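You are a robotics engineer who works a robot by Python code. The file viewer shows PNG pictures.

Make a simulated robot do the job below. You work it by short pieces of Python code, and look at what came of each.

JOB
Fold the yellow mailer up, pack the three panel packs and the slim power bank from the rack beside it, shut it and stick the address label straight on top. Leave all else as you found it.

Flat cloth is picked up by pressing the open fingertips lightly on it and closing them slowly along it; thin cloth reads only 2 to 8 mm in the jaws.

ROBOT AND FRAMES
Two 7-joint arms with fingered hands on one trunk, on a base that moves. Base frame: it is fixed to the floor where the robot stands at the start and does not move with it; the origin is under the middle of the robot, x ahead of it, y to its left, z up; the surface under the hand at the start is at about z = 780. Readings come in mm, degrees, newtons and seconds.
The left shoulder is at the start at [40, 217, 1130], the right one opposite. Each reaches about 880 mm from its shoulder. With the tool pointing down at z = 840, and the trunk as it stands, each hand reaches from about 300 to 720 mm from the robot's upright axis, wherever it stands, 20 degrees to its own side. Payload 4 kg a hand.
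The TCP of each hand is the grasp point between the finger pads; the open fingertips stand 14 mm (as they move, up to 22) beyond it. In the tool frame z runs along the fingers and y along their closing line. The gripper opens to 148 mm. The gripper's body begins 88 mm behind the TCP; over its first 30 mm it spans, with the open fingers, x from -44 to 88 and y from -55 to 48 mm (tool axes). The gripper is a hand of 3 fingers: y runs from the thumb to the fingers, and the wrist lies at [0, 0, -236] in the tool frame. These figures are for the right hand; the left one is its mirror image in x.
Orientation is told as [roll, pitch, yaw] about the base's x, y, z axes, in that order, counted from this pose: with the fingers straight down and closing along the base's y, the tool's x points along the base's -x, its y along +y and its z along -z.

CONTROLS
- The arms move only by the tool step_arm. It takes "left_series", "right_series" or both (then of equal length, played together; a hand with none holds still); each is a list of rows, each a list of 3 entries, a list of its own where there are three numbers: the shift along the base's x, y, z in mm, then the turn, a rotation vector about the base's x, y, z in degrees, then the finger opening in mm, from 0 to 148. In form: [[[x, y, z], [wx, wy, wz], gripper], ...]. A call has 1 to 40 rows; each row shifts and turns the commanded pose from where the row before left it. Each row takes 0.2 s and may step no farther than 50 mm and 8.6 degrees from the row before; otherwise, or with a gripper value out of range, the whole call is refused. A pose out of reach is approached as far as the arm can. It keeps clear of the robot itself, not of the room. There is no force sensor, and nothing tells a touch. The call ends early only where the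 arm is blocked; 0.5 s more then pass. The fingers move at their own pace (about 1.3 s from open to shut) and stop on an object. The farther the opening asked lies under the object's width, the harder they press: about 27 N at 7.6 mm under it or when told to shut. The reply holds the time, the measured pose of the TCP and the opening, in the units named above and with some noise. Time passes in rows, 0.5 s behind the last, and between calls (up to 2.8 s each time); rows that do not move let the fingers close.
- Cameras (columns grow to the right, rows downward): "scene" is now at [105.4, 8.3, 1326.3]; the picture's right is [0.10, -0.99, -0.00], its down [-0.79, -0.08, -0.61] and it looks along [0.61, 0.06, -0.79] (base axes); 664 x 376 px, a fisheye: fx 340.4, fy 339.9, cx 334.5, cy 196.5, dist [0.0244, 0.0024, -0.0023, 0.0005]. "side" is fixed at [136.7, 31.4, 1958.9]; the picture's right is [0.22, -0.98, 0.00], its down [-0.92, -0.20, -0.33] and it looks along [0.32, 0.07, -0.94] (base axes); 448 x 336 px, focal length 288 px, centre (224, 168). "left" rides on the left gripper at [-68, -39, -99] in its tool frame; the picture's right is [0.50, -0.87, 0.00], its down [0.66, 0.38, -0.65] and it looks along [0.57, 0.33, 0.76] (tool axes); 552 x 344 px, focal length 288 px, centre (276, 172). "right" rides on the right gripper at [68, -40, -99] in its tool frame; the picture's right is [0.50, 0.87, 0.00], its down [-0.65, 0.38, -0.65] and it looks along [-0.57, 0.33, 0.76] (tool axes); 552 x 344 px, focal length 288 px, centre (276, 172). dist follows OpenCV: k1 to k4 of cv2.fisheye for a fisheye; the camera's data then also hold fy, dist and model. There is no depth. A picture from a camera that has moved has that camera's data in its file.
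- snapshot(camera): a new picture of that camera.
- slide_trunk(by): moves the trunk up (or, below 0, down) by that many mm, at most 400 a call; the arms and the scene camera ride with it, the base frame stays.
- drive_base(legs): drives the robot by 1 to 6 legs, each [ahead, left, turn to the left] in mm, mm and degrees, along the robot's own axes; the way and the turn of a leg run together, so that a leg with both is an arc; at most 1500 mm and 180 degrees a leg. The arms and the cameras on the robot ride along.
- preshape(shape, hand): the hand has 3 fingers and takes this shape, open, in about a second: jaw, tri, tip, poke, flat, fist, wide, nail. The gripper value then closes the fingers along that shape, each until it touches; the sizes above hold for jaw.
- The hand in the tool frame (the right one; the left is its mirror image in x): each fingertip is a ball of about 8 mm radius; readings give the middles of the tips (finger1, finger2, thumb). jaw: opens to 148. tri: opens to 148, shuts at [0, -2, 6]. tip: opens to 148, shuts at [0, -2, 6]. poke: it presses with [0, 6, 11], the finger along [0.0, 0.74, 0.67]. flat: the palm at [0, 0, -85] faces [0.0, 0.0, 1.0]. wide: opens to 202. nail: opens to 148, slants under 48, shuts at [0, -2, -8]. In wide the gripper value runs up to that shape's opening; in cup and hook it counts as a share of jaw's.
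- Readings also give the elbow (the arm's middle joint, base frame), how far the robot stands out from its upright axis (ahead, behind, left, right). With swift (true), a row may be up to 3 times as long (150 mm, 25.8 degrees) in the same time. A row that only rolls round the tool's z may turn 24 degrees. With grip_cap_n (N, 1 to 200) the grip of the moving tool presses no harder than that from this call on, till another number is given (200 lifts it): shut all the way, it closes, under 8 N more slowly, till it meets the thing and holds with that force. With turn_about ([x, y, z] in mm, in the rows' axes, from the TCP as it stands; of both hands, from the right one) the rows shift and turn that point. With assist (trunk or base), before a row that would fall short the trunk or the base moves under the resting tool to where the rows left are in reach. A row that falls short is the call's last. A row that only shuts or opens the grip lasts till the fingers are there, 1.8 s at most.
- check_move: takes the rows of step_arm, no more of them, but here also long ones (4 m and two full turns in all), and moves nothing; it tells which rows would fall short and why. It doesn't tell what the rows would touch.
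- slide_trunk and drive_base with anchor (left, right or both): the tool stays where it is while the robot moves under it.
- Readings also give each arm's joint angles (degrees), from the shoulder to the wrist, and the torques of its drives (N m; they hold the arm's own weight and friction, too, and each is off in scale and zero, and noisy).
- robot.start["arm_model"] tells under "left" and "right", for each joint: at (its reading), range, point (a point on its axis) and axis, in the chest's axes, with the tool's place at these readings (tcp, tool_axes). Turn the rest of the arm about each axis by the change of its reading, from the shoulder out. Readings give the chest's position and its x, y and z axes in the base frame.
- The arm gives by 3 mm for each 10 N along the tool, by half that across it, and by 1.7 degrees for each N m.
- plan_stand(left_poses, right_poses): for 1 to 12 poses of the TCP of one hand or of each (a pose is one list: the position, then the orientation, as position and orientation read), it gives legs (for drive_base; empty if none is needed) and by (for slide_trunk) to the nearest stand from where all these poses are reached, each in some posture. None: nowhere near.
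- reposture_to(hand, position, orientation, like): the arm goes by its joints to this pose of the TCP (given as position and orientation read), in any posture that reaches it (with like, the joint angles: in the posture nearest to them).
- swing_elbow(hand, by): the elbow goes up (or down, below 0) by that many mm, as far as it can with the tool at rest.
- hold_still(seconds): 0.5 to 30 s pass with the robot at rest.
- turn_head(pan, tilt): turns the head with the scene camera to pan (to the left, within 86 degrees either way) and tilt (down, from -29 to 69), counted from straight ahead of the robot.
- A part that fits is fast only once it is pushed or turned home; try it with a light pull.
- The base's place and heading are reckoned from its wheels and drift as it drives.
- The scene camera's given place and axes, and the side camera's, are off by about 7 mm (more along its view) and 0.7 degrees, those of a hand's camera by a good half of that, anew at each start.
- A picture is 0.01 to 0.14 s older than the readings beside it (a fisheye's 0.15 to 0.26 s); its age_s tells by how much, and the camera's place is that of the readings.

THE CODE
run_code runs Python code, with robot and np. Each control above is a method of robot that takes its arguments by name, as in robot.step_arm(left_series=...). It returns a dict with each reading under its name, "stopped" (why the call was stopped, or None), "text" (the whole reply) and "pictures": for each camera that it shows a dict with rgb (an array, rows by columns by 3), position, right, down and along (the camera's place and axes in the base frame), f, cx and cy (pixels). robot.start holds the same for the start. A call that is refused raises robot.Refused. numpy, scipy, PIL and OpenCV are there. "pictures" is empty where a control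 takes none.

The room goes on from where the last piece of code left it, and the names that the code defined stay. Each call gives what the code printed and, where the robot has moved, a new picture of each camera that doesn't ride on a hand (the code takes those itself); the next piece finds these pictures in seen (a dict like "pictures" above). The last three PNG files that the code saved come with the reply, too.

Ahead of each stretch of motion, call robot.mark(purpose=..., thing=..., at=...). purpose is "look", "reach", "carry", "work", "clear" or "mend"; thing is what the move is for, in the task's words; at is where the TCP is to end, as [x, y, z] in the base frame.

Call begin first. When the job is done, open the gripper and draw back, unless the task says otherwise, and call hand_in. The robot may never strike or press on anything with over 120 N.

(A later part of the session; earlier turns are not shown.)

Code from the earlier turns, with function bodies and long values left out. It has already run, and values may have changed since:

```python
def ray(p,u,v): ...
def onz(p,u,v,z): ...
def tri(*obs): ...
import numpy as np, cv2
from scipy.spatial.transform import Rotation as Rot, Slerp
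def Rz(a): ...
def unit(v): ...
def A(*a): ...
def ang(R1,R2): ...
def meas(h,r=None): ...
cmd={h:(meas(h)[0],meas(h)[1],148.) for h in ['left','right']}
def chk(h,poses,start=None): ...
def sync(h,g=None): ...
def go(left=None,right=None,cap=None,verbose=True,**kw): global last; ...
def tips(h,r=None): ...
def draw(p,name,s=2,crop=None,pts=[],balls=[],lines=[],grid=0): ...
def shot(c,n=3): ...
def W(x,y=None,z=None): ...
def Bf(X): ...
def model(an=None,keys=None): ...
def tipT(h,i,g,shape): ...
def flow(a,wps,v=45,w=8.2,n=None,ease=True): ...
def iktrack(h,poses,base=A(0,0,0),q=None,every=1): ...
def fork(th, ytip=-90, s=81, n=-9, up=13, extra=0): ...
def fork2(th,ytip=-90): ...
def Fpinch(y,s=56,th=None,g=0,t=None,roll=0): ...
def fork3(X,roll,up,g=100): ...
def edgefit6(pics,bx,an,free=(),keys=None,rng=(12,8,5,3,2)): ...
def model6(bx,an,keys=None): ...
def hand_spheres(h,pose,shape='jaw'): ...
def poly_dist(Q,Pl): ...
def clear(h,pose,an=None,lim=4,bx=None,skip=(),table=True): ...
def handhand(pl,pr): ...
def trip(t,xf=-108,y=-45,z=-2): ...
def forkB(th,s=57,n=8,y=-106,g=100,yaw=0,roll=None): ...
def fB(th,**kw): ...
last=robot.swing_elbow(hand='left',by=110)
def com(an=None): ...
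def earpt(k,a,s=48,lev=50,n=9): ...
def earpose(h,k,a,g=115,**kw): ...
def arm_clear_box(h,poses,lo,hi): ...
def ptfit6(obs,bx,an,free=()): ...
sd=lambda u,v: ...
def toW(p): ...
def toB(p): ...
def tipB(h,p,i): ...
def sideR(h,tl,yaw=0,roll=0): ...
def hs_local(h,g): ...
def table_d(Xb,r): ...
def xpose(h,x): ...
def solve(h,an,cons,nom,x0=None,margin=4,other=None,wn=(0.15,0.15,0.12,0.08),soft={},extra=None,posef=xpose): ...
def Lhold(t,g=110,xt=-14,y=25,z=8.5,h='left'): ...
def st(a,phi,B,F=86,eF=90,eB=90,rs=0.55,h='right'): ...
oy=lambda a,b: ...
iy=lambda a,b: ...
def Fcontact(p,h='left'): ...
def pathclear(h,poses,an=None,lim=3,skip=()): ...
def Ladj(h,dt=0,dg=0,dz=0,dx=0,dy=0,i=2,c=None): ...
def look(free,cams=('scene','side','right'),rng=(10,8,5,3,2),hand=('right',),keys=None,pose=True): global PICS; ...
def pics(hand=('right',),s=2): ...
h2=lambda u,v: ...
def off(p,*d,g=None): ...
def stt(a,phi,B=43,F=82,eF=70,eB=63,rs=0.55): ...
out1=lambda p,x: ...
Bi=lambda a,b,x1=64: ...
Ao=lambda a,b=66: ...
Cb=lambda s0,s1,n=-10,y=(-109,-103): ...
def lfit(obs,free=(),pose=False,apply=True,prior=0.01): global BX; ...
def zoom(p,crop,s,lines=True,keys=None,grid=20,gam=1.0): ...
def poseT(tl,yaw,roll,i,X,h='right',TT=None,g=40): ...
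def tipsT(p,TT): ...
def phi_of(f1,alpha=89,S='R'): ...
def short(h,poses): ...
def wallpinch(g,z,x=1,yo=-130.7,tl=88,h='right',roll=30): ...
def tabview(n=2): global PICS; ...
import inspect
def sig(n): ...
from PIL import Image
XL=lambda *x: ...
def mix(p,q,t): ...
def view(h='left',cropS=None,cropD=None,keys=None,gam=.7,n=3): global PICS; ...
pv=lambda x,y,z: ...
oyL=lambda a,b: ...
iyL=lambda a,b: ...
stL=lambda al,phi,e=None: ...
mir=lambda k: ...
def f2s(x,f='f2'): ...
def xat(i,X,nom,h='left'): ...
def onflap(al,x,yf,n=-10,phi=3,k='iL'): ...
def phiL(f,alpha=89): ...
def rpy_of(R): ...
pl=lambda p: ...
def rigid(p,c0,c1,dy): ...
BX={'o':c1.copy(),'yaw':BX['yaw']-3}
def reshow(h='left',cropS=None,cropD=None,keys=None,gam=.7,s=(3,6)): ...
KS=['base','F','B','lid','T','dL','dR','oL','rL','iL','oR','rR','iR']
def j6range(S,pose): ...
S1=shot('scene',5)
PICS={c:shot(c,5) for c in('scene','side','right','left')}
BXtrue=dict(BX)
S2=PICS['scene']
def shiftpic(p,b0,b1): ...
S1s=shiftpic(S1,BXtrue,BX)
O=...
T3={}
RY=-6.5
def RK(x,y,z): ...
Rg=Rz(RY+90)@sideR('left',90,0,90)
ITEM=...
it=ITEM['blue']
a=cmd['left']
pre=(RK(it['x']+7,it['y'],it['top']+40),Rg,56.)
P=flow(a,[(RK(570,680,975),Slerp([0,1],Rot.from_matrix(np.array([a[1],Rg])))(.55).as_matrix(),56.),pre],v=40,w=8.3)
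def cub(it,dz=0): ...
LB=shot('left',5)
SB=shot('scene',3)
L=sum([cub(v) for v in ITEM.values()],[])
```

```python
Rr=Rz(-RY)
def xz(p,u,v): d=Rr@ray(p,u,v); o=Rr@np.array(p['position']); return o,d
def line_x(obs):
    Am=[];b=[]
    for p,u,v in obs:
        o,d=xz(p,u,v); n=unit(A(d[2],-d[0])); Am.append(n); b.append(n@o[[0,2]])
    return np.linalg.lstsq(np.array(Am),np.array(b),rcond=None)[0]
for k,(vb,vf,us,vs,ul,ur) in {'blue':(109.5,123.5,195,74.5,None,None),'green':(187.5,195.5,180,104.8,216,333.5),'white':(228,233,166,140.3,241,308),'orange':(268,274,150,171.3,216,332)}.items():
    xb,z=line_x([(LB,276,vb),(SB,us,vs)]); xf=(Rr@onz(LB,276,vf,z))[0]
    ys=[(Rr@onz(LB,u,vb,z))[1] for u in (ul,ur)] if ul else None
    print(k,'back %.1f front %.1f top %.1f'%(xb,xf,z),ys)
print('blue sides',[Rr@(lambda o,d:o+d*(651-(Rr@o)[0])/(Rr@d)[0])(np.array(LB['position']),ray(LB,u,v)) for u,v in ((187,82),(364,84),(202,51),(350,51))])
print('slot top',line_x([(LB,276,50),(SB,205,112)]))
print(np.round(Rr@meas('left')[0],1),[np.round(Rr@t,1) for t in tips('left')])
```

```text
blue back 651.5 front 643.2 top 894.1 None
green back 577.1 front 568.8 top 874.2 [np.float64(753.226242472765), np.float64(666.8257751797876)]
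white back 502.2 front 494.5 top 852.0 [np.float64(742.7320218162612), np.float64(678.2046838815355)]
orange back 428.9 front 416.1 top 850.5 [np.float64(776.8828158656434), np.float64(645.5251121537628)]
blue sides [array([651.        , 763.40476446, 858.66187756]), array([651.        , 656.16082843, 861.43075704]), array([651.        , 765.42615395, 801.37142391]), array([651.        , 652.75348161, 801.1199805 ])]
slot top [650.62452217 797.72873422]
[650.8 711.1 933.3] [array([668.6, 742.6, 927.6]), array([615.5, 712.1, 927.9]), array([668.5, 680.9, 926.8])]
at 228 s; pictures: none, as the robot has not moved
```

```python
ITEM={'blue':dict(x=647.3,y=709.5,top=894,w=109,t=8.3,L=108.5),'green':dict(x=573,y=710,top=874.2,w=87,t=8.3,L=88),'white':dict(x=498.4,y=710.4,top=852,w=65,t=8,L=65.5),'orange':dict(x=422.5,y=711,top=850.5,w=131,t=12.8,L=64.5)}
a=cmd['left']; biasL=meas('left')[0]-a[0]
it=ITEM['blue']; gp=RK(it['x']+3.7,it['y'],it['top']-9)-biasL
P=[(a[0]*.55+gp*.45,Rg,52.),(a[0]*.15+gp*.85,Rg,46.),(gp,Rg,42.),(gp,Rg,0.)]
go(left=P,cap=15)
print([np.round(Rr@t,1) for t in tips('left')],last['left_joint torques'])
LB2=shot('left',3); SB2=shot('scene',3)
L=sum([cub(v) for v in ITEM.values()],[])
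Image.fromarray(draw(LB2,None,2,lines=L,grid=20)).save('a.png')
Image.fromarray(draw(SB2,None,6,crop=(105,20,255,150),lines=L,grid=10)).save('b.png')
```

```text
left t 231.3 pos [726.3 630.4 885.5] err [0.3 2.2 0.8] rpy [0.1, 0.4, 23.4] dang 0.4 gap 7.2 tips [[-6.2, 2.0, 4.8], [14.2, 8.1, 6.4], [-0.3, -8.7, 4.8]] q [109.1, 28.2, -121.4, 45.3, -95.9, 105.3, -83.8]
[array([654.6, 713.4, 880.7]), array([633.9, 708.5, 879.2]), array([654.8, 701.2, 880.7])] [20.2, -1.65, 5.0, -2.43, -0.09, 0.0, 0.07]
at 231 s; pictures: scene, side, a.png, b.png
```

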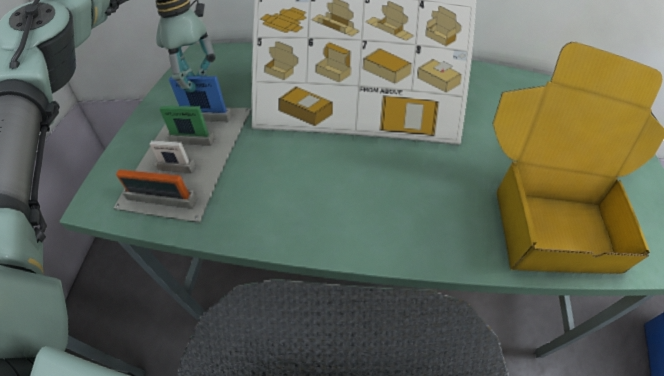

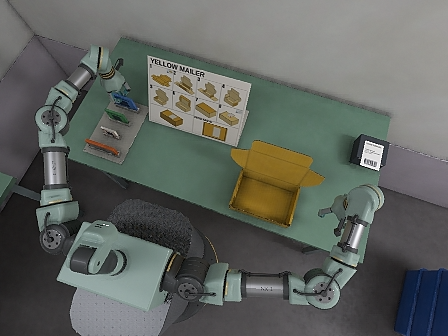

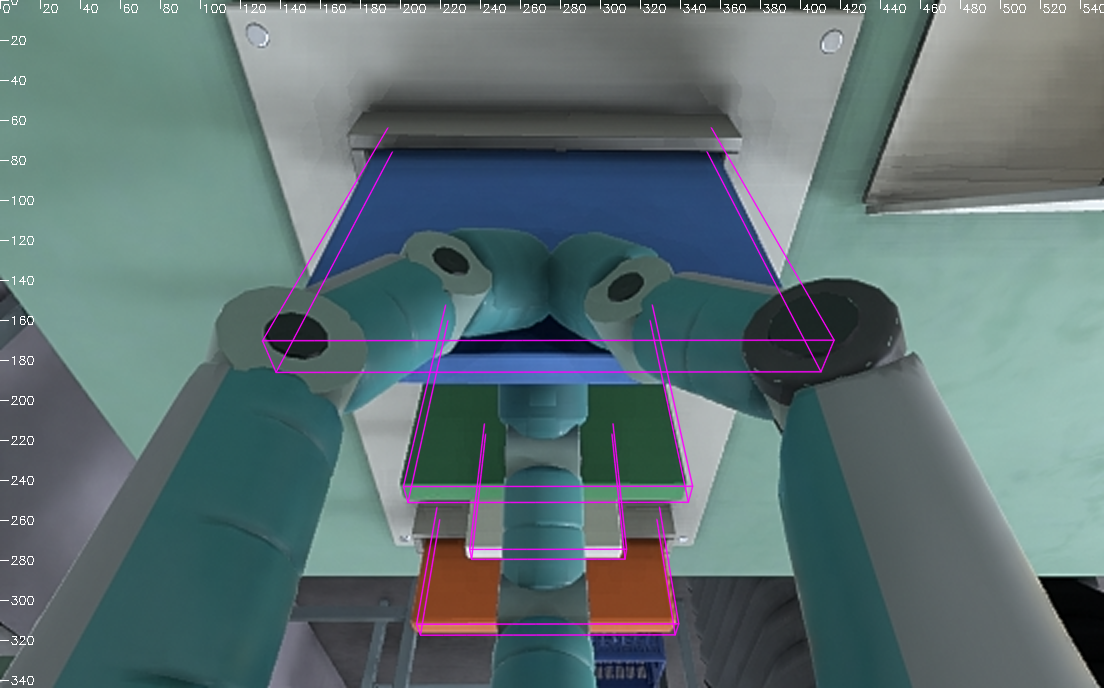

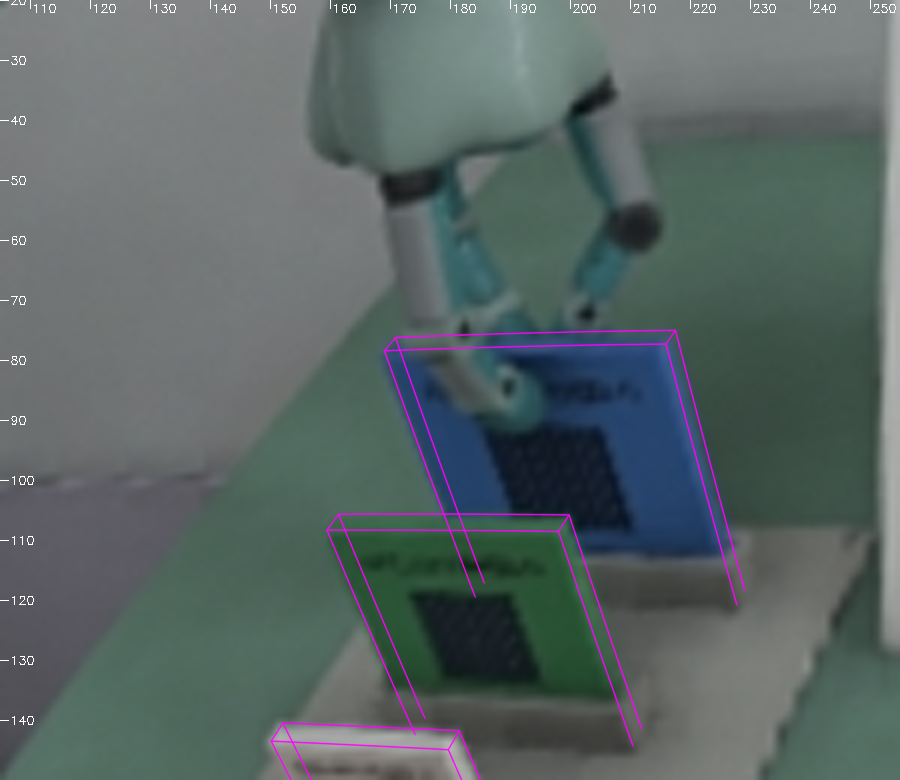

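```python
F2D=unit(np.r_[tipT('left',1,40,'jaw')[:2],0]); XD=np.cross(F2D,A(0,0,1))
def plate_pts(p,it,e=6.5,top=-9):
    return np.array([p[0]+p[1]@(F2D*(e+s*it['t']/2)+XD*w*it['w']/2+A(0,0,z)) for z in (top,top+it['L']) for w in(-1,1) for s in(-1,1)])
def plate_lines(p,it,e=6.5,top=-9):
    X=plate_pts(p,it,e,top); return [X[[0,2,6,4,0]],X[[1,3,7,5,1]]]
def placeT(it,th,x,y0,z0,e=6.5,top=-9,g=0.):
    """pose with the pack inclined th, its lower under-edge at (x,y0,z0)"""
    R=sideR('left',th,0,90); q=F2D*(e+it['t']/2)+A(0,0,top+it['L'])
    return toW((A(x,y0,z0)-R@q,R,g))
def mixR(R0,R1,t): return Slerp([0,1],Rot.from_matrix(np.array([R0,R1])))(t).as_matrix()
print(Rr@onz(LB,412,81,780))
a=cmd['left']; it=ITEM['blue']
hov=placeT(it,45,6,-86,24); ov=placeT(it,45,-8,-25,112)
wp=[(a[0]+A(0,0,26),Rg,0.),(a[0]+RK(-22,-8,85),Rg,0.),(a[0]+RK(-75,-50,122),mixR(Rg,ov[1],.1),0.),(A(490,380,1000),mixR(Rg,ov[1],.55),0.),(W(-18,160,215),mixR(Rg,ov[1],.92),0.),ov,placeT(it,45,2,-72,60),hov]
P=[(a[0]+A(0,0,10),Rg,0.)]+flow((a[0]+A(0,0,10),Rg,0.),wp,v=42,w=7)
print(len(P),chk('left',P)[:200]); print(pathclear('left',P,lim=10))
for p,(q,e,pts) in zip(P,iktrack('left',P)):
    X=plate_pts(p,it); Xb=np.array([Bf(x) for x in X])
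    print(np.round(p[0]).astype(int),'low %.0f'%X[:,2].min(),'rack',np.round((X@Rr.T)[4:,0].min()),'box x',np.round([Xb[:,0].min(),Xb[:,0].max()]),'y',np.round(Xb[4:,1].mean()),np.round(q).astype(int))
```

```text
[618.43284828 587.8445441  780.        ]
24 every row is in reach
left fingertips at the last pose, as now bent (base frame): [[439.0, -86.0, 884.0], [435.0, -72.0, 869.0], [426.0, -85.0, 884.0]]
{}
[726 628 895] low 795 rack 640.0 box x [204. 212.] y 715.0 [ 109   26 -122   42  -96  107  -86]
[721 627 935] low 836 rack 635.0 box x [199. 208.] y 713.0 [ 113   25 -123   40  -96  112  -90]
[702 622 971] low 872 rack 616.0 box x [180. 189.] y 706.0 [ 118   27 -124   46  -96  115  -88]
[673 607 996] low 895 rack 589.0 box x [149. 170.] y 685.0 [ 123   32 -121   59  -96  113  -83]
[ 642  584 1007] low 904 rack 559.0 box x [116. 149.] y 655.0 [ 126   37 -117   72  -95  110  -77]
[ 614  558 1006] low 902 rack 531.0 box x [ 86. 133.] y 622.0 [ 127   41 -113   83  -94  106  -73]
[ 586  529 1005] low 900 rack 504.0 box x [ 55. 116.] y 585.0 [ 127   43 -109   92  -92  101  -69]
[ 559  498 1004] low 898 rack 478.0 box x [ 28. 101.] y 546.0 [ 126   45 -105  100  -91   97  -65]
[ 535  465 1003] low 897 rack 455.0 box x [ 3. 87.] y 506.0 [ 125   45 -102  107  -89   92  -62]
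[ 513  430 1001] low 897 rack 434.0 box x [-19.  75.] y 463.0 [123  43 -98 112 -88  87 -59]
[ 495  394 1000] low 897 rack 417.0 box x [-36.  66.] y 420.0 [121  41 -95 115 -87  81 -57]
[ 482  356 1000] low 899 rack 405.0 box x [-48.  60.] y 377.0 [119  38 -93 117 -88  77 -55]
[470 317 999] low 900 rack 394.0 box x [-57.  55.] y 332.0 [118  33 -91 117 -88  73 -53]
[459 277 999] low 902 rack 385.0 box x [-65.  50.] y 287.0 [116  29 -90 116 -89  69 -52]
[450 237 999] low 905 rack 378.0 box x [-70.  46.] y 243.0 [115  24 -88 115 -91  66 -52]
[442 196 998] low 907 rack 372.0 box x [-74.  43.] y 198.0 [113  18 -88 112 -92  63 -53]
[436 155 998] low 910 rack 368.0 box x [-75.  41.] y 154.0 [112  13 -87 108 -92  61 -56]
[432 114 997] low 913 rack 366.0 box x [-74.  40.] y 110.0 [110   7 -86 103 -92  59 -60]
[430  73 995] low 913 rack 367.0 box x [-72.  42.] y 67.0 [109   2 -86  96 -92  58 -64]
[428  33 988] low 907 rack 369.0 box x [-68.  44.] y 25.0 [107  -4 -86  89 -92  57 -68]
[428  -7 977] low 898 rack 371.0 box x [-64.  46.] y -16.0 [105 -10 -87  81 -91  56 -74]
[429 -41 955] low 877 rack 376.0 box x [-59.  50.] y -50.0 [102 -16 -88  74 -91  55 -78]
[432 -66 922] low 844 rack 382.0 box x [-53.  56.] y -74.0 [ 99 -20 -89  68 -91  54 -80]
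[434 -81 884] low 806 rack 386.0 box x [-49.  60.] y -89.0 [ 93 -21 -90  67 -96  52 -80]
at 231 s; pictures: scene, side
```

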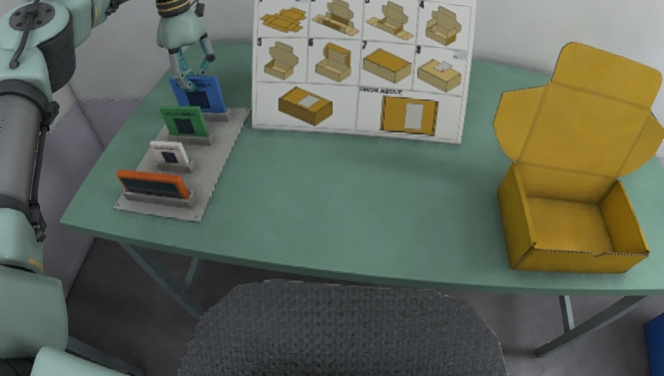

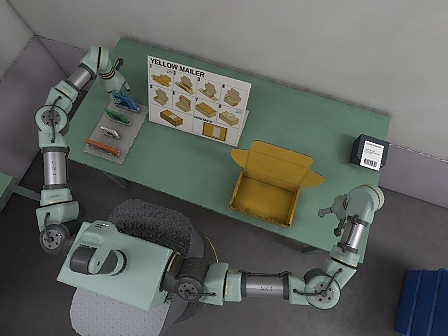

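```python
robot.mark(purpose='carry',thing='blue panel pack',at=np.round(placeT(it,45,6,-88,0)[0]).tolist())
go(left=P)
def pview(it,extra=[],e=6.5,top=-9,held=True):
    global PICS
    PICS={c:shot(c,3) for c in('scene','side','left')}
    L=model(keys=KS)+(plate_lines(meas('left'),it,e,top) if held else [])+extra
    Image.fromarray(np.hstack([zoom(PICS['scene'],(490,130,664,290),4,False,gam=.8),draw(PICS['scene'],None,4,crop=(490,130,664,290),lines=L,grid=20)])).save('a.png')
    Image.fromarray(np.hstack([zoom(PICS['side'],(220,160,310,235),8,False,gam=.8,grid=10),draw(PICS['side'],None,8,crop=(220,160,310,235),lines=[np.array([BXtrue['o']+Rz(BXtrue['yaw'])@Bf(x) for x in l]) for l in L],grid=10)])).save('b.png')
    Image.fromarray(draw(PICS['left'],None,2,lines=L,grid=20)).save('c.png')
    print([np.round(Bf(t),1).tolist() for t in tips('left')])
    if held: print(np.round([Bf(x) for x in plate_pts(meas('left'),it,e,top)[4:]],1).tolist())
pview(it)
```

```text
left t 237.4 pos [434.7 -79.6 885. ] err [0.3 1.5 1.1] rpy [-26.4, -37.4, -57.6] dang 0.4 gap 6.3 tips [[-6.3, 3.1, 4.8], [12.9, 8.1, 5.5], [0.2, -6.9, 4.7]] q [95.5, -22.1, -91.8, 65.3, -92.1, 51.3, -80.9]
[[12.0, -27.8, 102.3], [6.7, -14.7, 88.4], [0.1, -27.2, 102.0]]
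[[60.3, -90.0, 30.4], [60.3, -84.1, 24.6], [-48.7, -89.7, 30.7], [-48.7, -83.8, 24.8]]
at 237 s; pictures: scene, side, a.png, b.png, c.png
```

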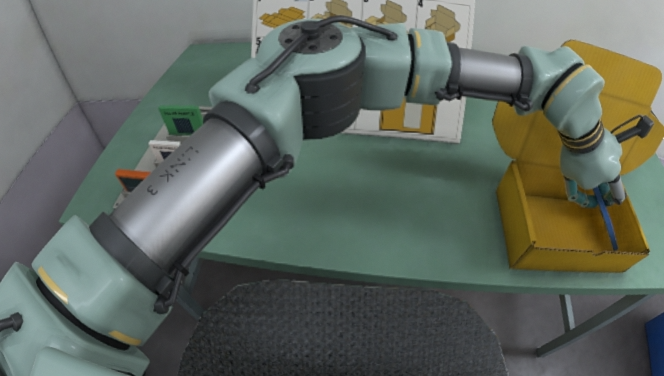

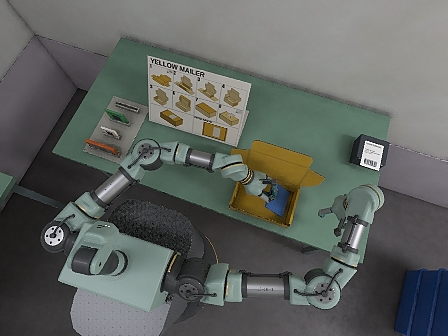

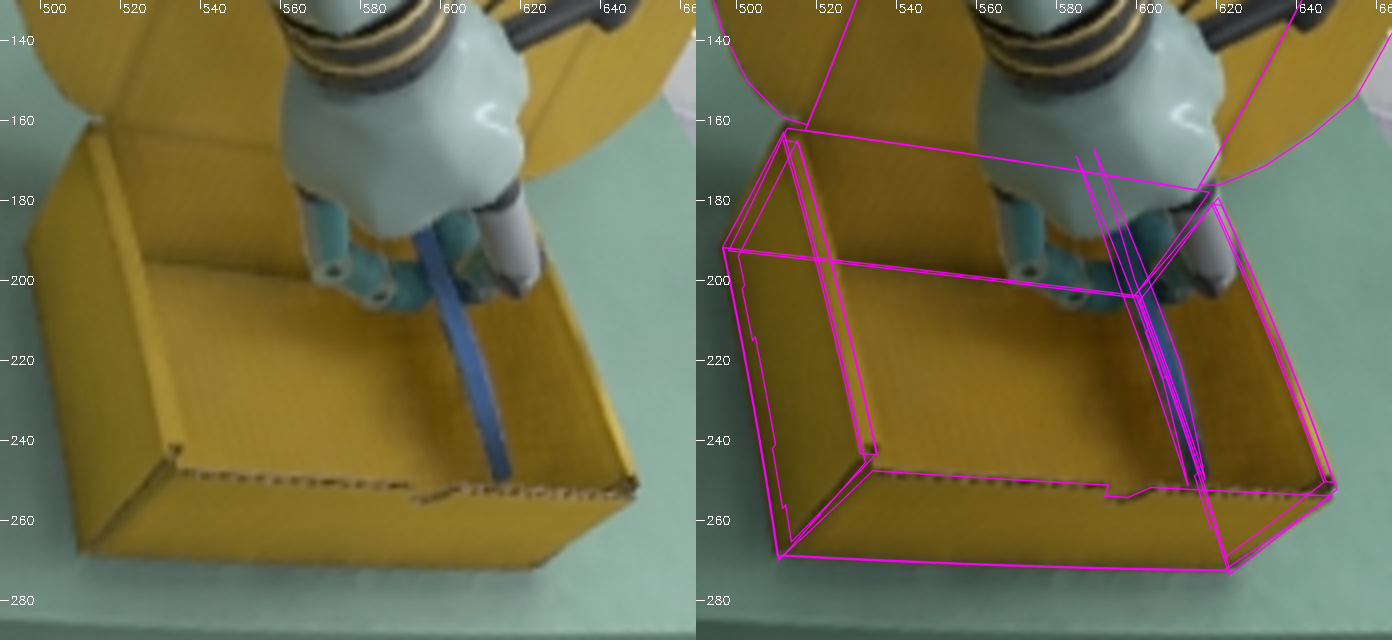

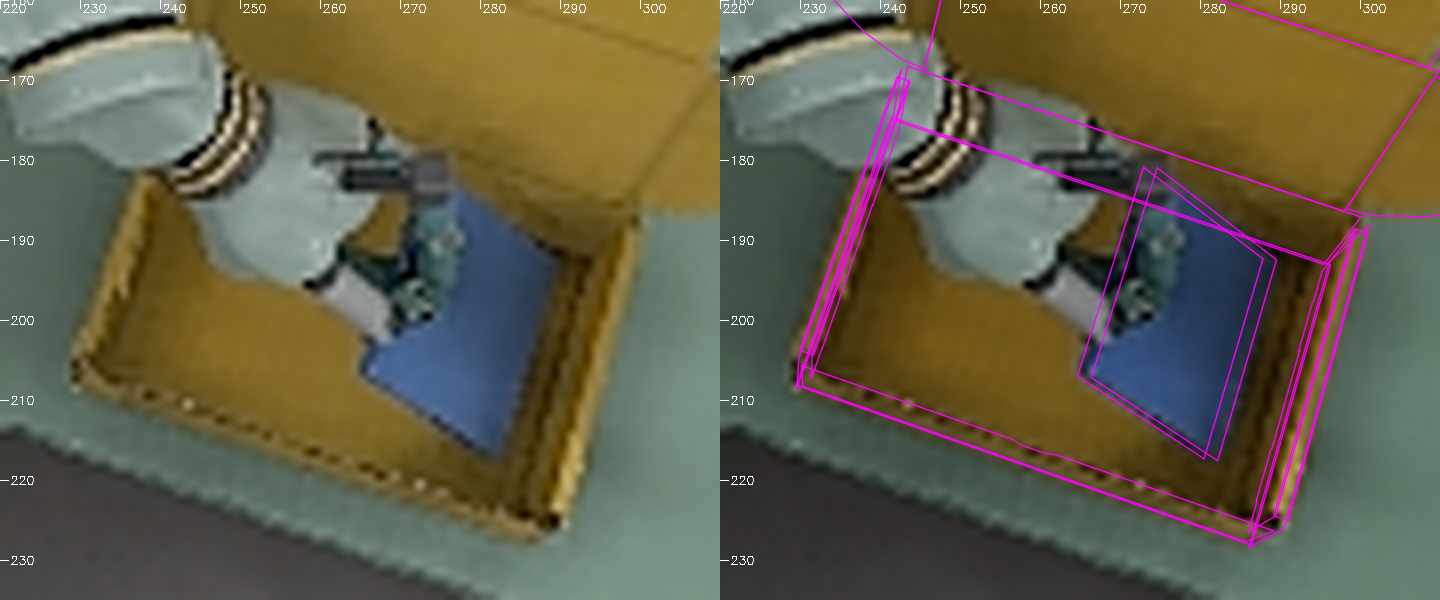

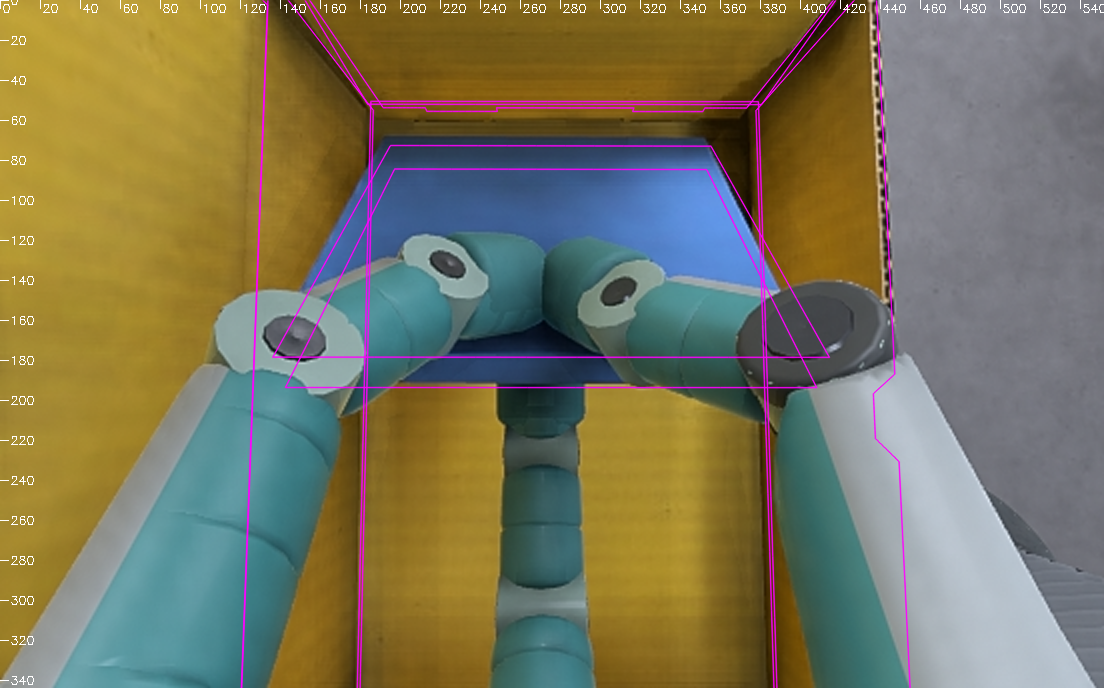

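```python
def laydown(it,x,y0,z0,th=45,zmin=None,tl_end=52,G=70):
    L=it['L']+1; l0=it['L']-14.5; zmin=z0+10.5 if zmin is None else zmin
    ball=lambda t,l:(x,y0+l*np.cos(np.radians(t))+9*np.sin(np.radians(t)),max(z0+l*np.sin(np.radians(t))-9*np.cos(np.radians(t)),zmin))
    out=[]
    for g,t,l,tl in ((30,th-4,l0+.5,th),(50,th-11,l0+2,th),(G-2,th-19,l0+4,th+1),(G-2,18,l0+6,(th+tl_end)/2),(G-2,11,l0+9,tl_end-1)):
        out.append(XL(*xat(1,ball(t,l),(tl,0,90,g))))
    for dy in (2,9,15): out.append(XL(*xat(1,(x,y0+L+dy,zmin),(tl_end,0,90,G-2))))
    return out
LD=laydown(it,6,-86,0)
for p in LD: print(np.round(tipB('left',toB(p),1),1),np.round(toB(p)[0]),clear('left',p,lim=12,table=False))
dn=[placeT(it,45,6,-87,9),placeT(it,45,6,-87,0.5)]
print(chk('left',dn+LD)[:100])
```

```text
[ 6.  -8.8 55.2] [  6. -21.  76.] {}
[ 6.  -1.4 46.2] [  6. -21.  74.] {}
[ 6.   6.  34.9] [  6. -20.  69.] {}
[ 6.  11.9 22.3] [  6. -16.  55.] {}
[ 6.  16.8 10.8] [  6. -12.  42.] {'f2t-base': 2, 'f2m-base': 11}
[ 6.  25.5 10.5] [ 6. -4. 42.] {'f2t-base': 2, 'f2m-base': 11}
[ 6.  32.5 10.5] [ 6.  3. 42.] {'f2t-base': 2, 'f2m-base': 11}
[ 6.  38.5 10.5] [ 6.  9. 42.] {'f2t-base': 2, 'f2m-base': 11, 'f2p-rL': 7, 'f2p-iL': 7}
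left hand would fall short: row 7 (row 7: joint 2 at its end (1 is at the shoulder); short by 6.0 mm
at 237 s; pictures: scene, side
```

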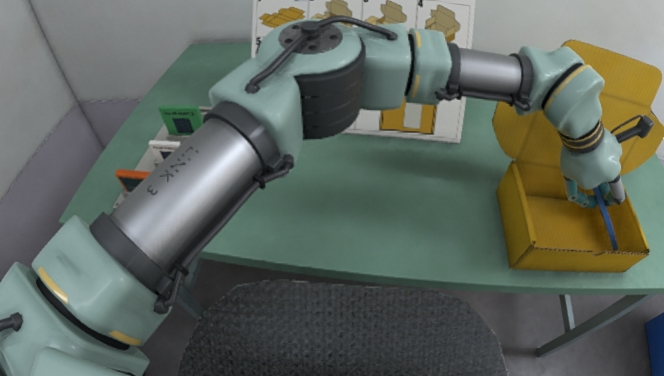

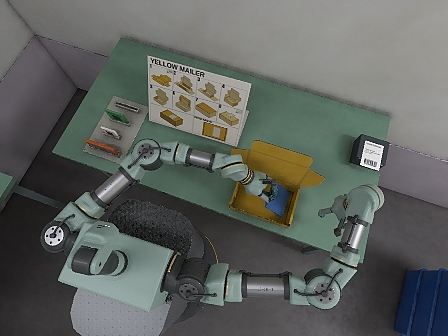

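```python
for tl_end,G_ in ((45,72),(45,80),(47,76)):
    LD=laydown(it,6,-86,0,tl_end=tl_end,G=G_)
    print(tl_end,G_,[clear('left',p,lim=12,table=False) for p in LD[-3:]]); print(chk('left',dn+LD)[:160])
```

```text
45 72 [{'f2t-base': 2, 'f2m-base': 8, 'f2p-rL': 10, 'body-rL': 10, 'f2p-iL': 10, 'body-iL': 10}, {'f2t-base': 2, 'f2m-base': 8, 'f2p-eBL': 12, 'f2p-oL': 10, 'body-oL': 10, 'f2p-rL': 3, 'body-rL': 6, 'f2p-iL': 3, 'body-iL': 6}, {'f2t-base': 2, 'f2m-base': 8, 'f2p-eFL': 12, 'f2p-eBL': 6, 'f2p-oL': 4, 'body-oL': 7, 'f2p-rL': -2, 'body-rL': 5, 'f2p-iL': -2, 'body-iL': 5}]
every row is in reach
left fingertips at the last pose, as now bent (base frame): [[444.0, -51.0, 827.0], [440.0, -38.0, 813.0], [432.0, -49.0, 828.0]]
45 80 [{'f2t-base': 2, 'f2m-base': 10}, {'f2t-base': 2, 'f2m-base': 10, 'f2p-rL': 7, 'body-rL': 10, 'f2p-iL': 7, 'body-iL': 10}, {'f2t-base': 2, 'f2m-base': 10, 'f2p-eBL': 10, 'f2p-oL': 8, 'body-oL': 11, 'f2p-rL': 1, 'body-rL': 8, 'f2p-iL': 1, 'body-iL': 8}]
every row is in reach
left fingertips at the last pose, as now bent (base frame): [[443.0, -54.0, 830.0], [439.0, -40.0, 816.0], [432.0, -51.0, 831.0]]
47 76 [{'f2t-base': 2, 'f2m-base': 10}, {'f2t-base': 2, 'f2m-base': 10, 'f2p-rL': 8, 'body-rL': 12, 'f2p-iL': 8, 'body-iL': 12}, {'f2t-base': 2, 'f2m-base': 10, 'f2p-eBL': 11, 'f2p-oL': 9, 'f2p-rL': 3, 'body-rL': 9, 'f2p-iL': 3, 'body-iL': 10}]
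every row is in reach
left fingertips at the last pose, as now bent (base frame): [[443.0, -54.0, 828.0], [440.0, -40.0, 814.0], [432.0, -51.0, 828.0]]
at 237 s; pictures: scene, side
```

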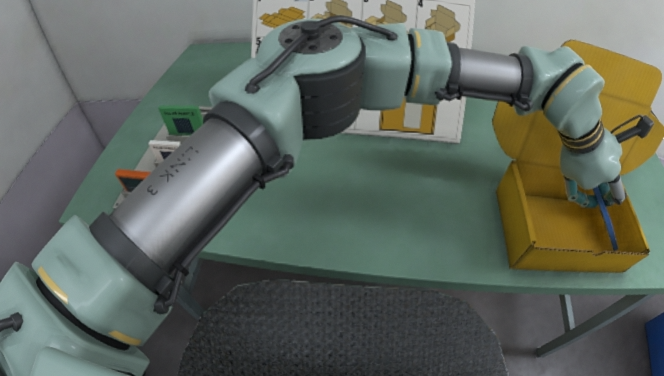

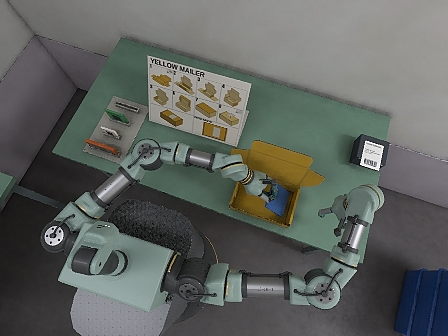

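```python
def laydown(it,x,y0,z0,th=45,zmin=None,G=76,dys=(2,9,14),tls=(47,49.5,52)):
    L=it['L']+1; l0=it['L']-14.5; zmin=z0+10.5 if zmin is None else zmin
    ball=lambda t,l:(x,y0+l*np.cos(np.radians(t))+9*np.sin(np.radians(t)),max(z0+l*np.sin(np.radians(t))-9*np.cos(np.radians(t)),zmin))
    out=[]
    for g,t,l in ((30,th-4,l0+.5),(50,th-11,l0+2),(68,th-19,l0+4),(G,18,l0+6),(G,11,l0+9)):
        out.append(XL(*xat(1,ball(t,l),(th,0,90,g))))
    for dy,tl in zip(dys,tls): out.append(XL(*xat(1,(x,y0+L+dy,zmin),(tl,0,90,G))))
    return out
LD=laydown(it,6,-87,0); print([clear('left',p,lim=10,table=False) for p in LD[-3:]]); t_=chk('left',dn+LD); print(t_[:160]); assert t_.startswith('every')
go(left=dn)
go(left=LD[:5])
pview(it,held=False)
```

```text
[{'f2t-base': 2}, {'f2t-base': 2}, {'f2t-base': 2}]
every row is in reach
left fingertips at the last pose, as now bent (base frame): [[442.0, -59.0, 825.0], [439.0, -44.0, 813.0], [431.0, -57.0, 826.0]]
left t 238.4 pos [433.9 -79.8 861.5] err [-0.3  2.3  1.1] rpy [-26.5, -37.3, -57.6] dang 0.5 gap 6.0 tips [[-6.3, 3.1, 4.8], [13.4, 9.4, 6.2], [0.2, -6.9, 4.7]] q [93.1, -22.3, -93.5, 65.4, -93.3, 49.2, -80.2]
left t 239.9 pos [435.5 -69.5 832.7] err [-0.1  1.2  2.6] rpy [-26.3, -37.5, -57.7] dang 0.4 gap 78.6 tips [[-38.5, 22.0, 5.7], [50.1, 28.7, 1.7], [-0.5, -46.0, 6.9]] q [90.3, -20.4, -95.8, 68.3, -95.5, 46.2, -78.1]
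[[44.0, -31.5, 62.4], [5.7, 28.4, 8.9], [-33.8, -32.9, 62.3]]
at 240 s; pictures: scene, side, a.png, b.png, c.png
```

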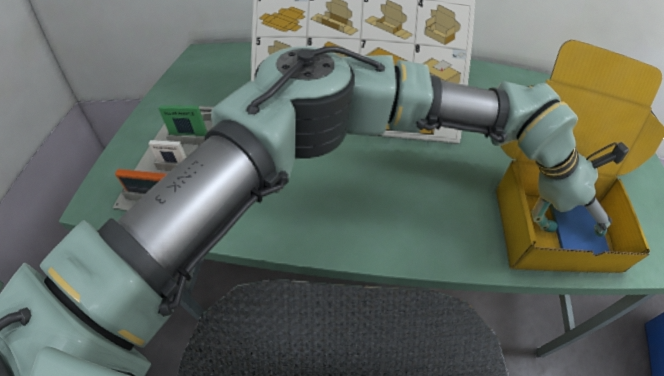

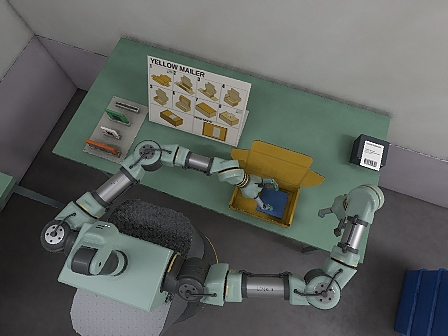

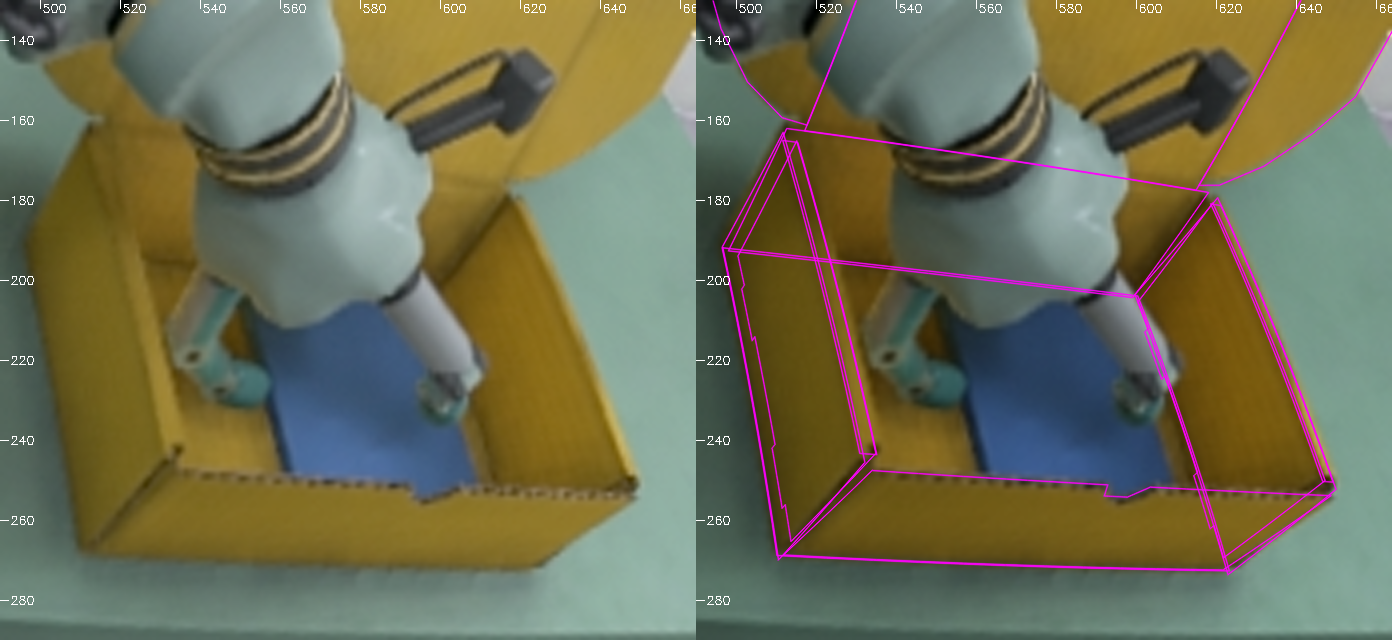

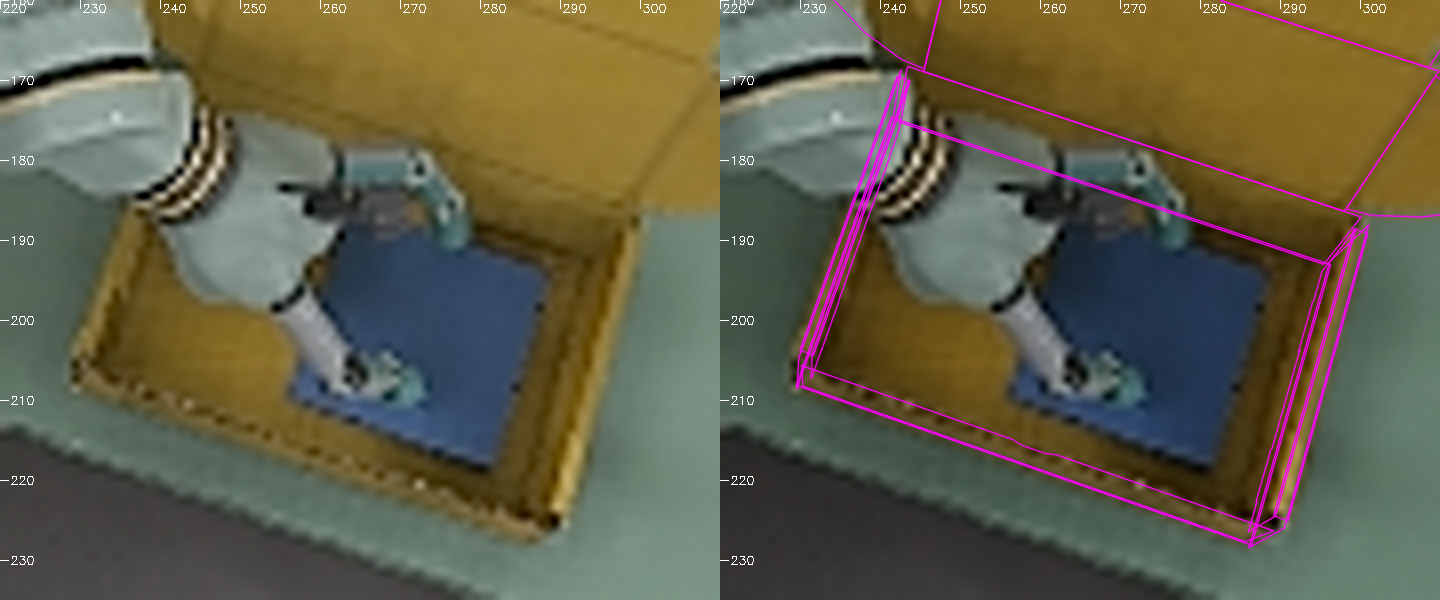

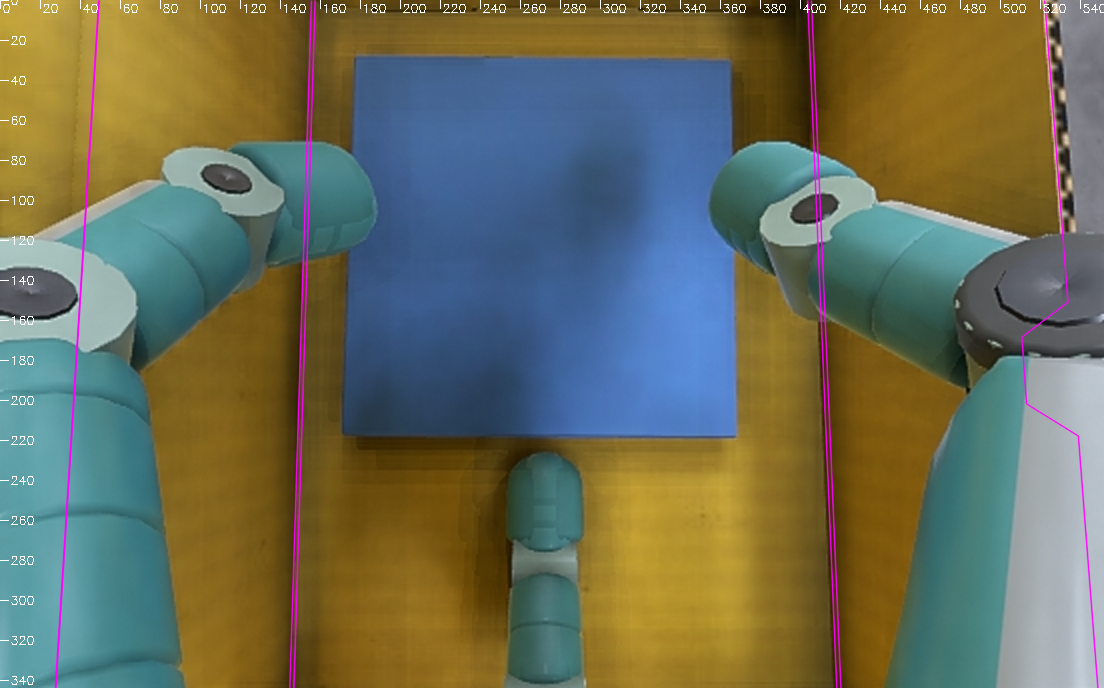

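```python
print([np.round(Bf(onz(PICS['left'],u,v,790.3)),1).tolist() for u,v in ((177,28.5),(365,30),(368,218),(171.5,217))])
def topre(it): return (RK(it['x']+6,it['y'],it['top']+38)-A(.6,2.5,.5),Rg,56.)
def backpath(a,it,lift0=(0,6,7)):
    pre=topre(it); Rb=a[1]; b=off(a,*lift0)
    w=[off(b,-2,6,45,g=66),(W(-15,60,160),mixR(Rb,Rg,.06),56.),(W(-10,230,200),mixR(Rb,Rg,.3),56.),((W(-10,230,200)+pre[0])/2+A(-10,0,25),mixR(Rb,Rg,.68),56.),(pre[0]+RK(-12,-25,12),mixR(Rb,Rg,.96),56.),pre]
    return [b]+flow(b,w,v=45,w=8)
it=ITEM['green']; P=backpath(cmd['left'],it); t_=chk('left',P); print(len(P),t_[:100],pathclear('left',P,lim=8)); assert t_.startswith('every')
print([int(p[0][2]) for p in P])
robot.mark(purpose='clear',thing='blue panel pack',at=np.round(P[3][0]).tolist())
```

```text
[[60.7, -93.2, 8.3], [-48.4, -92.4, 8.3], [-46.9, 15.9, 8.3], [61.1, 14.9, 8.3]]
20 every row is in reach
left fingertips at the last pose, as now bent (base frame): [[682.0, 676.0, 90 {}
[837, 880, 915, 940, 956, 969, 977, 981, 981, 980, 979, 976, 974, 971, 966, 959, 950, 939, 927, 911]
at 240 s; pictures: scene, side
```

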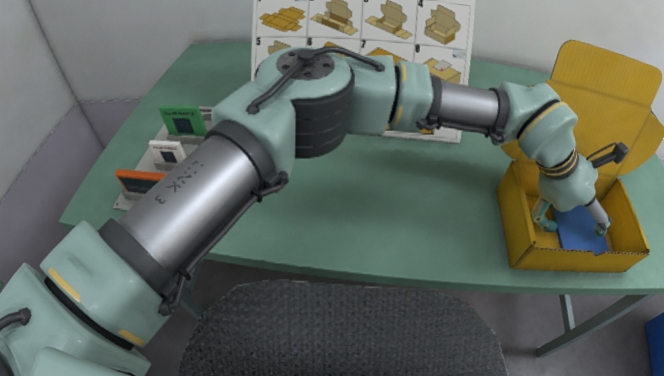

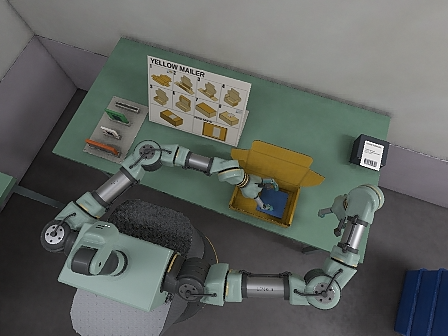

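```python
def grasp_rows(it):
    pre=topre(it); gp=pre[0]-A(0,0,47)
    return [(pre[0]*.5+gp*.5,Rg,52.),(pre[0]*.12+gp*.88,Rg,46.),(gp,Rg,42.),(gp,Rg,0.)]
GP=grasp_rows(it)
robot.mark(purpose='reach',thing='green panel pack',at=np.round(GP[-1][0]).tolist())
go(left=P+GP,cap=15)
def rview():
    global LB2,SB2
    print([np.round(Rr@t,1) for t in tips('left')])
    LB2=shot('left',3); SB2=shot('scene',3); L=sum([cub(v) for v in ITEM.values()],[])
    Image.fromarray(draw(LB2,None,2,lines=L,grid=20)).save('a.png')
    Image.fromarray(draw(SB2,None,5,crop=(105,40,255,230),lines=L,grid=10)).save('b.png')
rview()
```

```text
left t 246.6 pos [654.7 638.8 866.2] err [-0.4  1.4  1.5] rpy [-0.1, 0.3, 23.4] dang 0.3 gap 7.1 tips [[-5.2, 1.0, 4.9], [14.0, 6.6, 6.1], [-0.2, -10.4, 5.2]] q [116.2, 41.2, -124.7, 75.8, -95.3, 95.2, -64.4]
[array([582.2, 712.2, 861.3]), array([562.7, 707.5, 860.2]), array([583.5, 699.9, 861. ])]
at 247 s; pictures: scene, side, a.png, b.png
```

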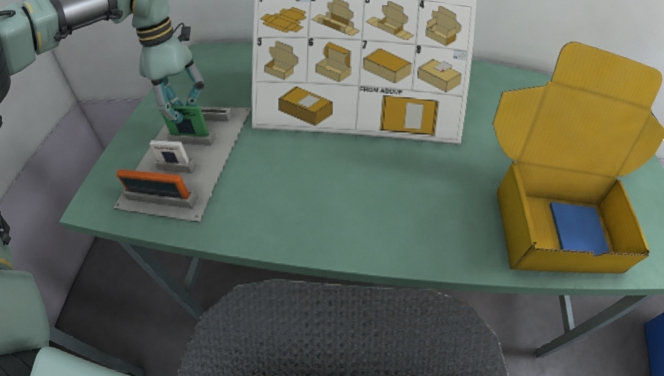

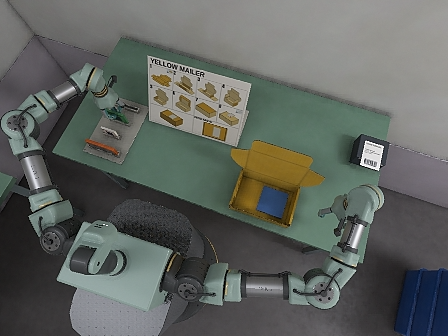

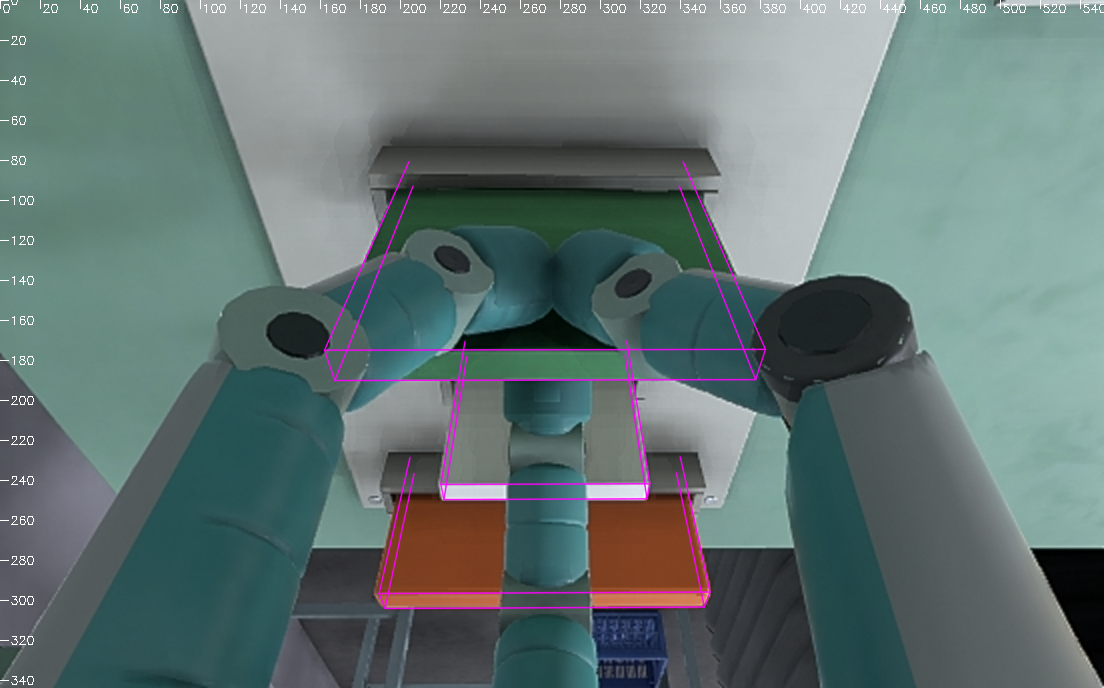

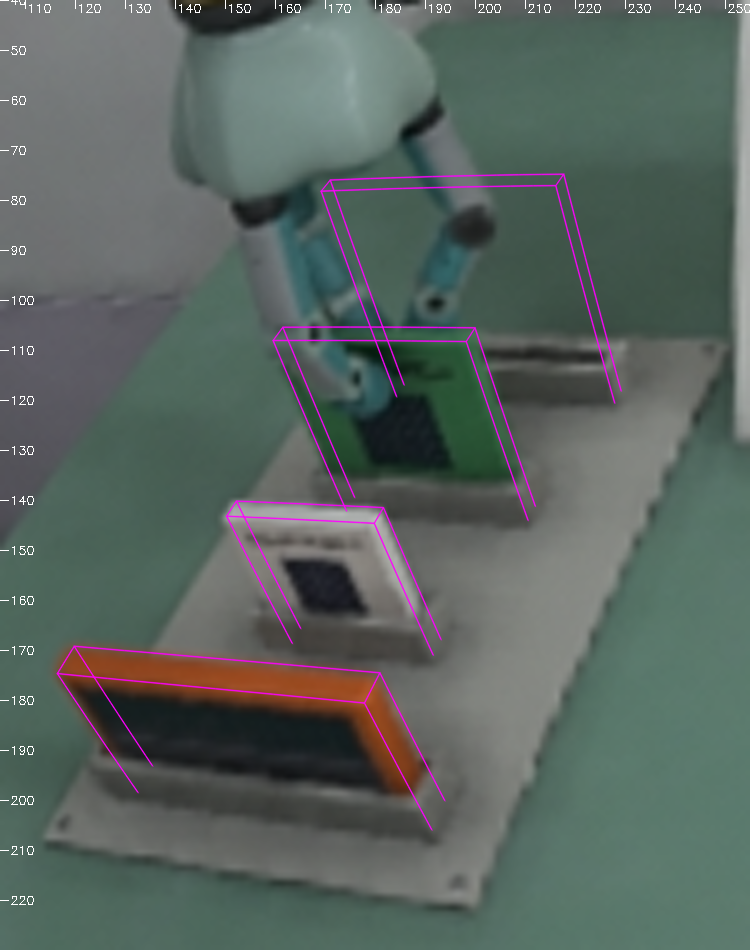

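```python
def carrypath(a,it,x,y0,z0,top=-8,e=6.5):
    hov=placeT(it,45,x,y0+1,z0+14,e,top); ov=placeT(it,45,-8,max(y0+55,0),110,e,top); zc=max(ov[0][2]+15,a[0][2]+95)
    b=(a[0]+A(0,0,10),Rg,0.)
    wp=[(a[0]+A(0,0,26),Rg,0.),(a[0]+RK(-8,-25,72),Rg,0.),(A(*(a[0]+RK(-30,-105,0))[:2],zc-3),mixR(Rg,ov[1],.16),0.),(A(min(480,a[0][0]-30),360,zc),mixR(Rg,ov[1],.58),0.),(A(*W(-16,170,0)[:2],zc-3),mixR(Rg,ov[1],.93),0.),ov,placeT(it,45,x-3,y0+12,z0+48,e,top),hov]
    return [b]+flow(b,wp,v=42,w=7)+[placeT(it,45,x,y0,z0+5,e,top),placeT(it,45,x,y0,z0,e,top)]
def checkcarry(P,it,others):
    t_=chk('left',P); print(len(P),t_[:60],pathclear('left',P,lim=8))
    m=99
    for p in P:
        X=plate_pts(p,it); Q=np.array([X[i]*(1-s)+X[j]*s for i,j in((4,6),(5,7),(0,4),(2,6),(1,5),(3,7)) for s in np.linspace(0,1,9)])@Rr.T
        for o in others:
            o=ITEM[o]; lo=A(o['x']-o['t']/2,o['y']-o['w']/2,780); hi=A(o['x']+o['t']/2,o['y']+o['w']/2,o['top']); m=min(m,np.linalg.norm(np.maximum(np.maximum(lo-Q,Q-hi),0),axis=1).min())
        Xb=np.array([Bf(x) for x in X]); 
        if Xb[:,1].max()>105 and Xb[:,1].min()<130 : m=min(m,Xb[:,2].min()-77)
    print('least clearance of the pack',round(m)); return t_.startswith('every') and m>12
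P=carrypath(cmd['left'],it,6,-72,8.3); LD=laydown(it,6,-72,8.3)
assert checkcarry(P,it,['white','orange']); t_=chk('left',P[-12:]+LD,start=cmd['left']) if False else ''
robot.mark(purpose='carry',thing='green panel pack',at=np.round(P[-1][0]).tolist())
go(left=P)
t_=chk('left',LD); print(t_[:80]); assert t_.startswith('every')
go(left=LD[:3])
pview(it,held=False)
```

```text
25 every row is in reach
left fingertips at the last pose, as n {}
least clearance of the pack 39
left t 252.1 pos [434.4 -80.8 856.4] err [0.  0.1 2. ] rpy [-26.7, -37.5, -57.4] dang 0.3 gap 6.6 tips [[-5.2, 1.0, 4.9], [12.9, 8.2, 6.1], [-0.5, -7.7, 3.9]] q [93.7, -22.5, -95.5, 65.2, -90.8, 47.0, -80.0]
every row is in reach
left fingertips at the last pose, as now bent (base frame)
left t 253.2 pos [434.4 -81.5 851.4] err [0.2 0.5 0.8] rpy [-26.7, -37.5, -57.3] dang 0.3 gap 46.9 tips [[-26.0, 13.6, 6.1], [30.4, 17.9, 5.7], [0.3, -31.0, 6.2]] q [93.2, -22.6, -95.7, 64.8, -90.9, 46.8, -80.3]
[[30.9, -39.0, 76.1], [6.3, -2.6, 40.5], [-20.9, -38.7, 75.9]]
at 253 s; pictures: scene, side, a.png, b.png, c.png
```

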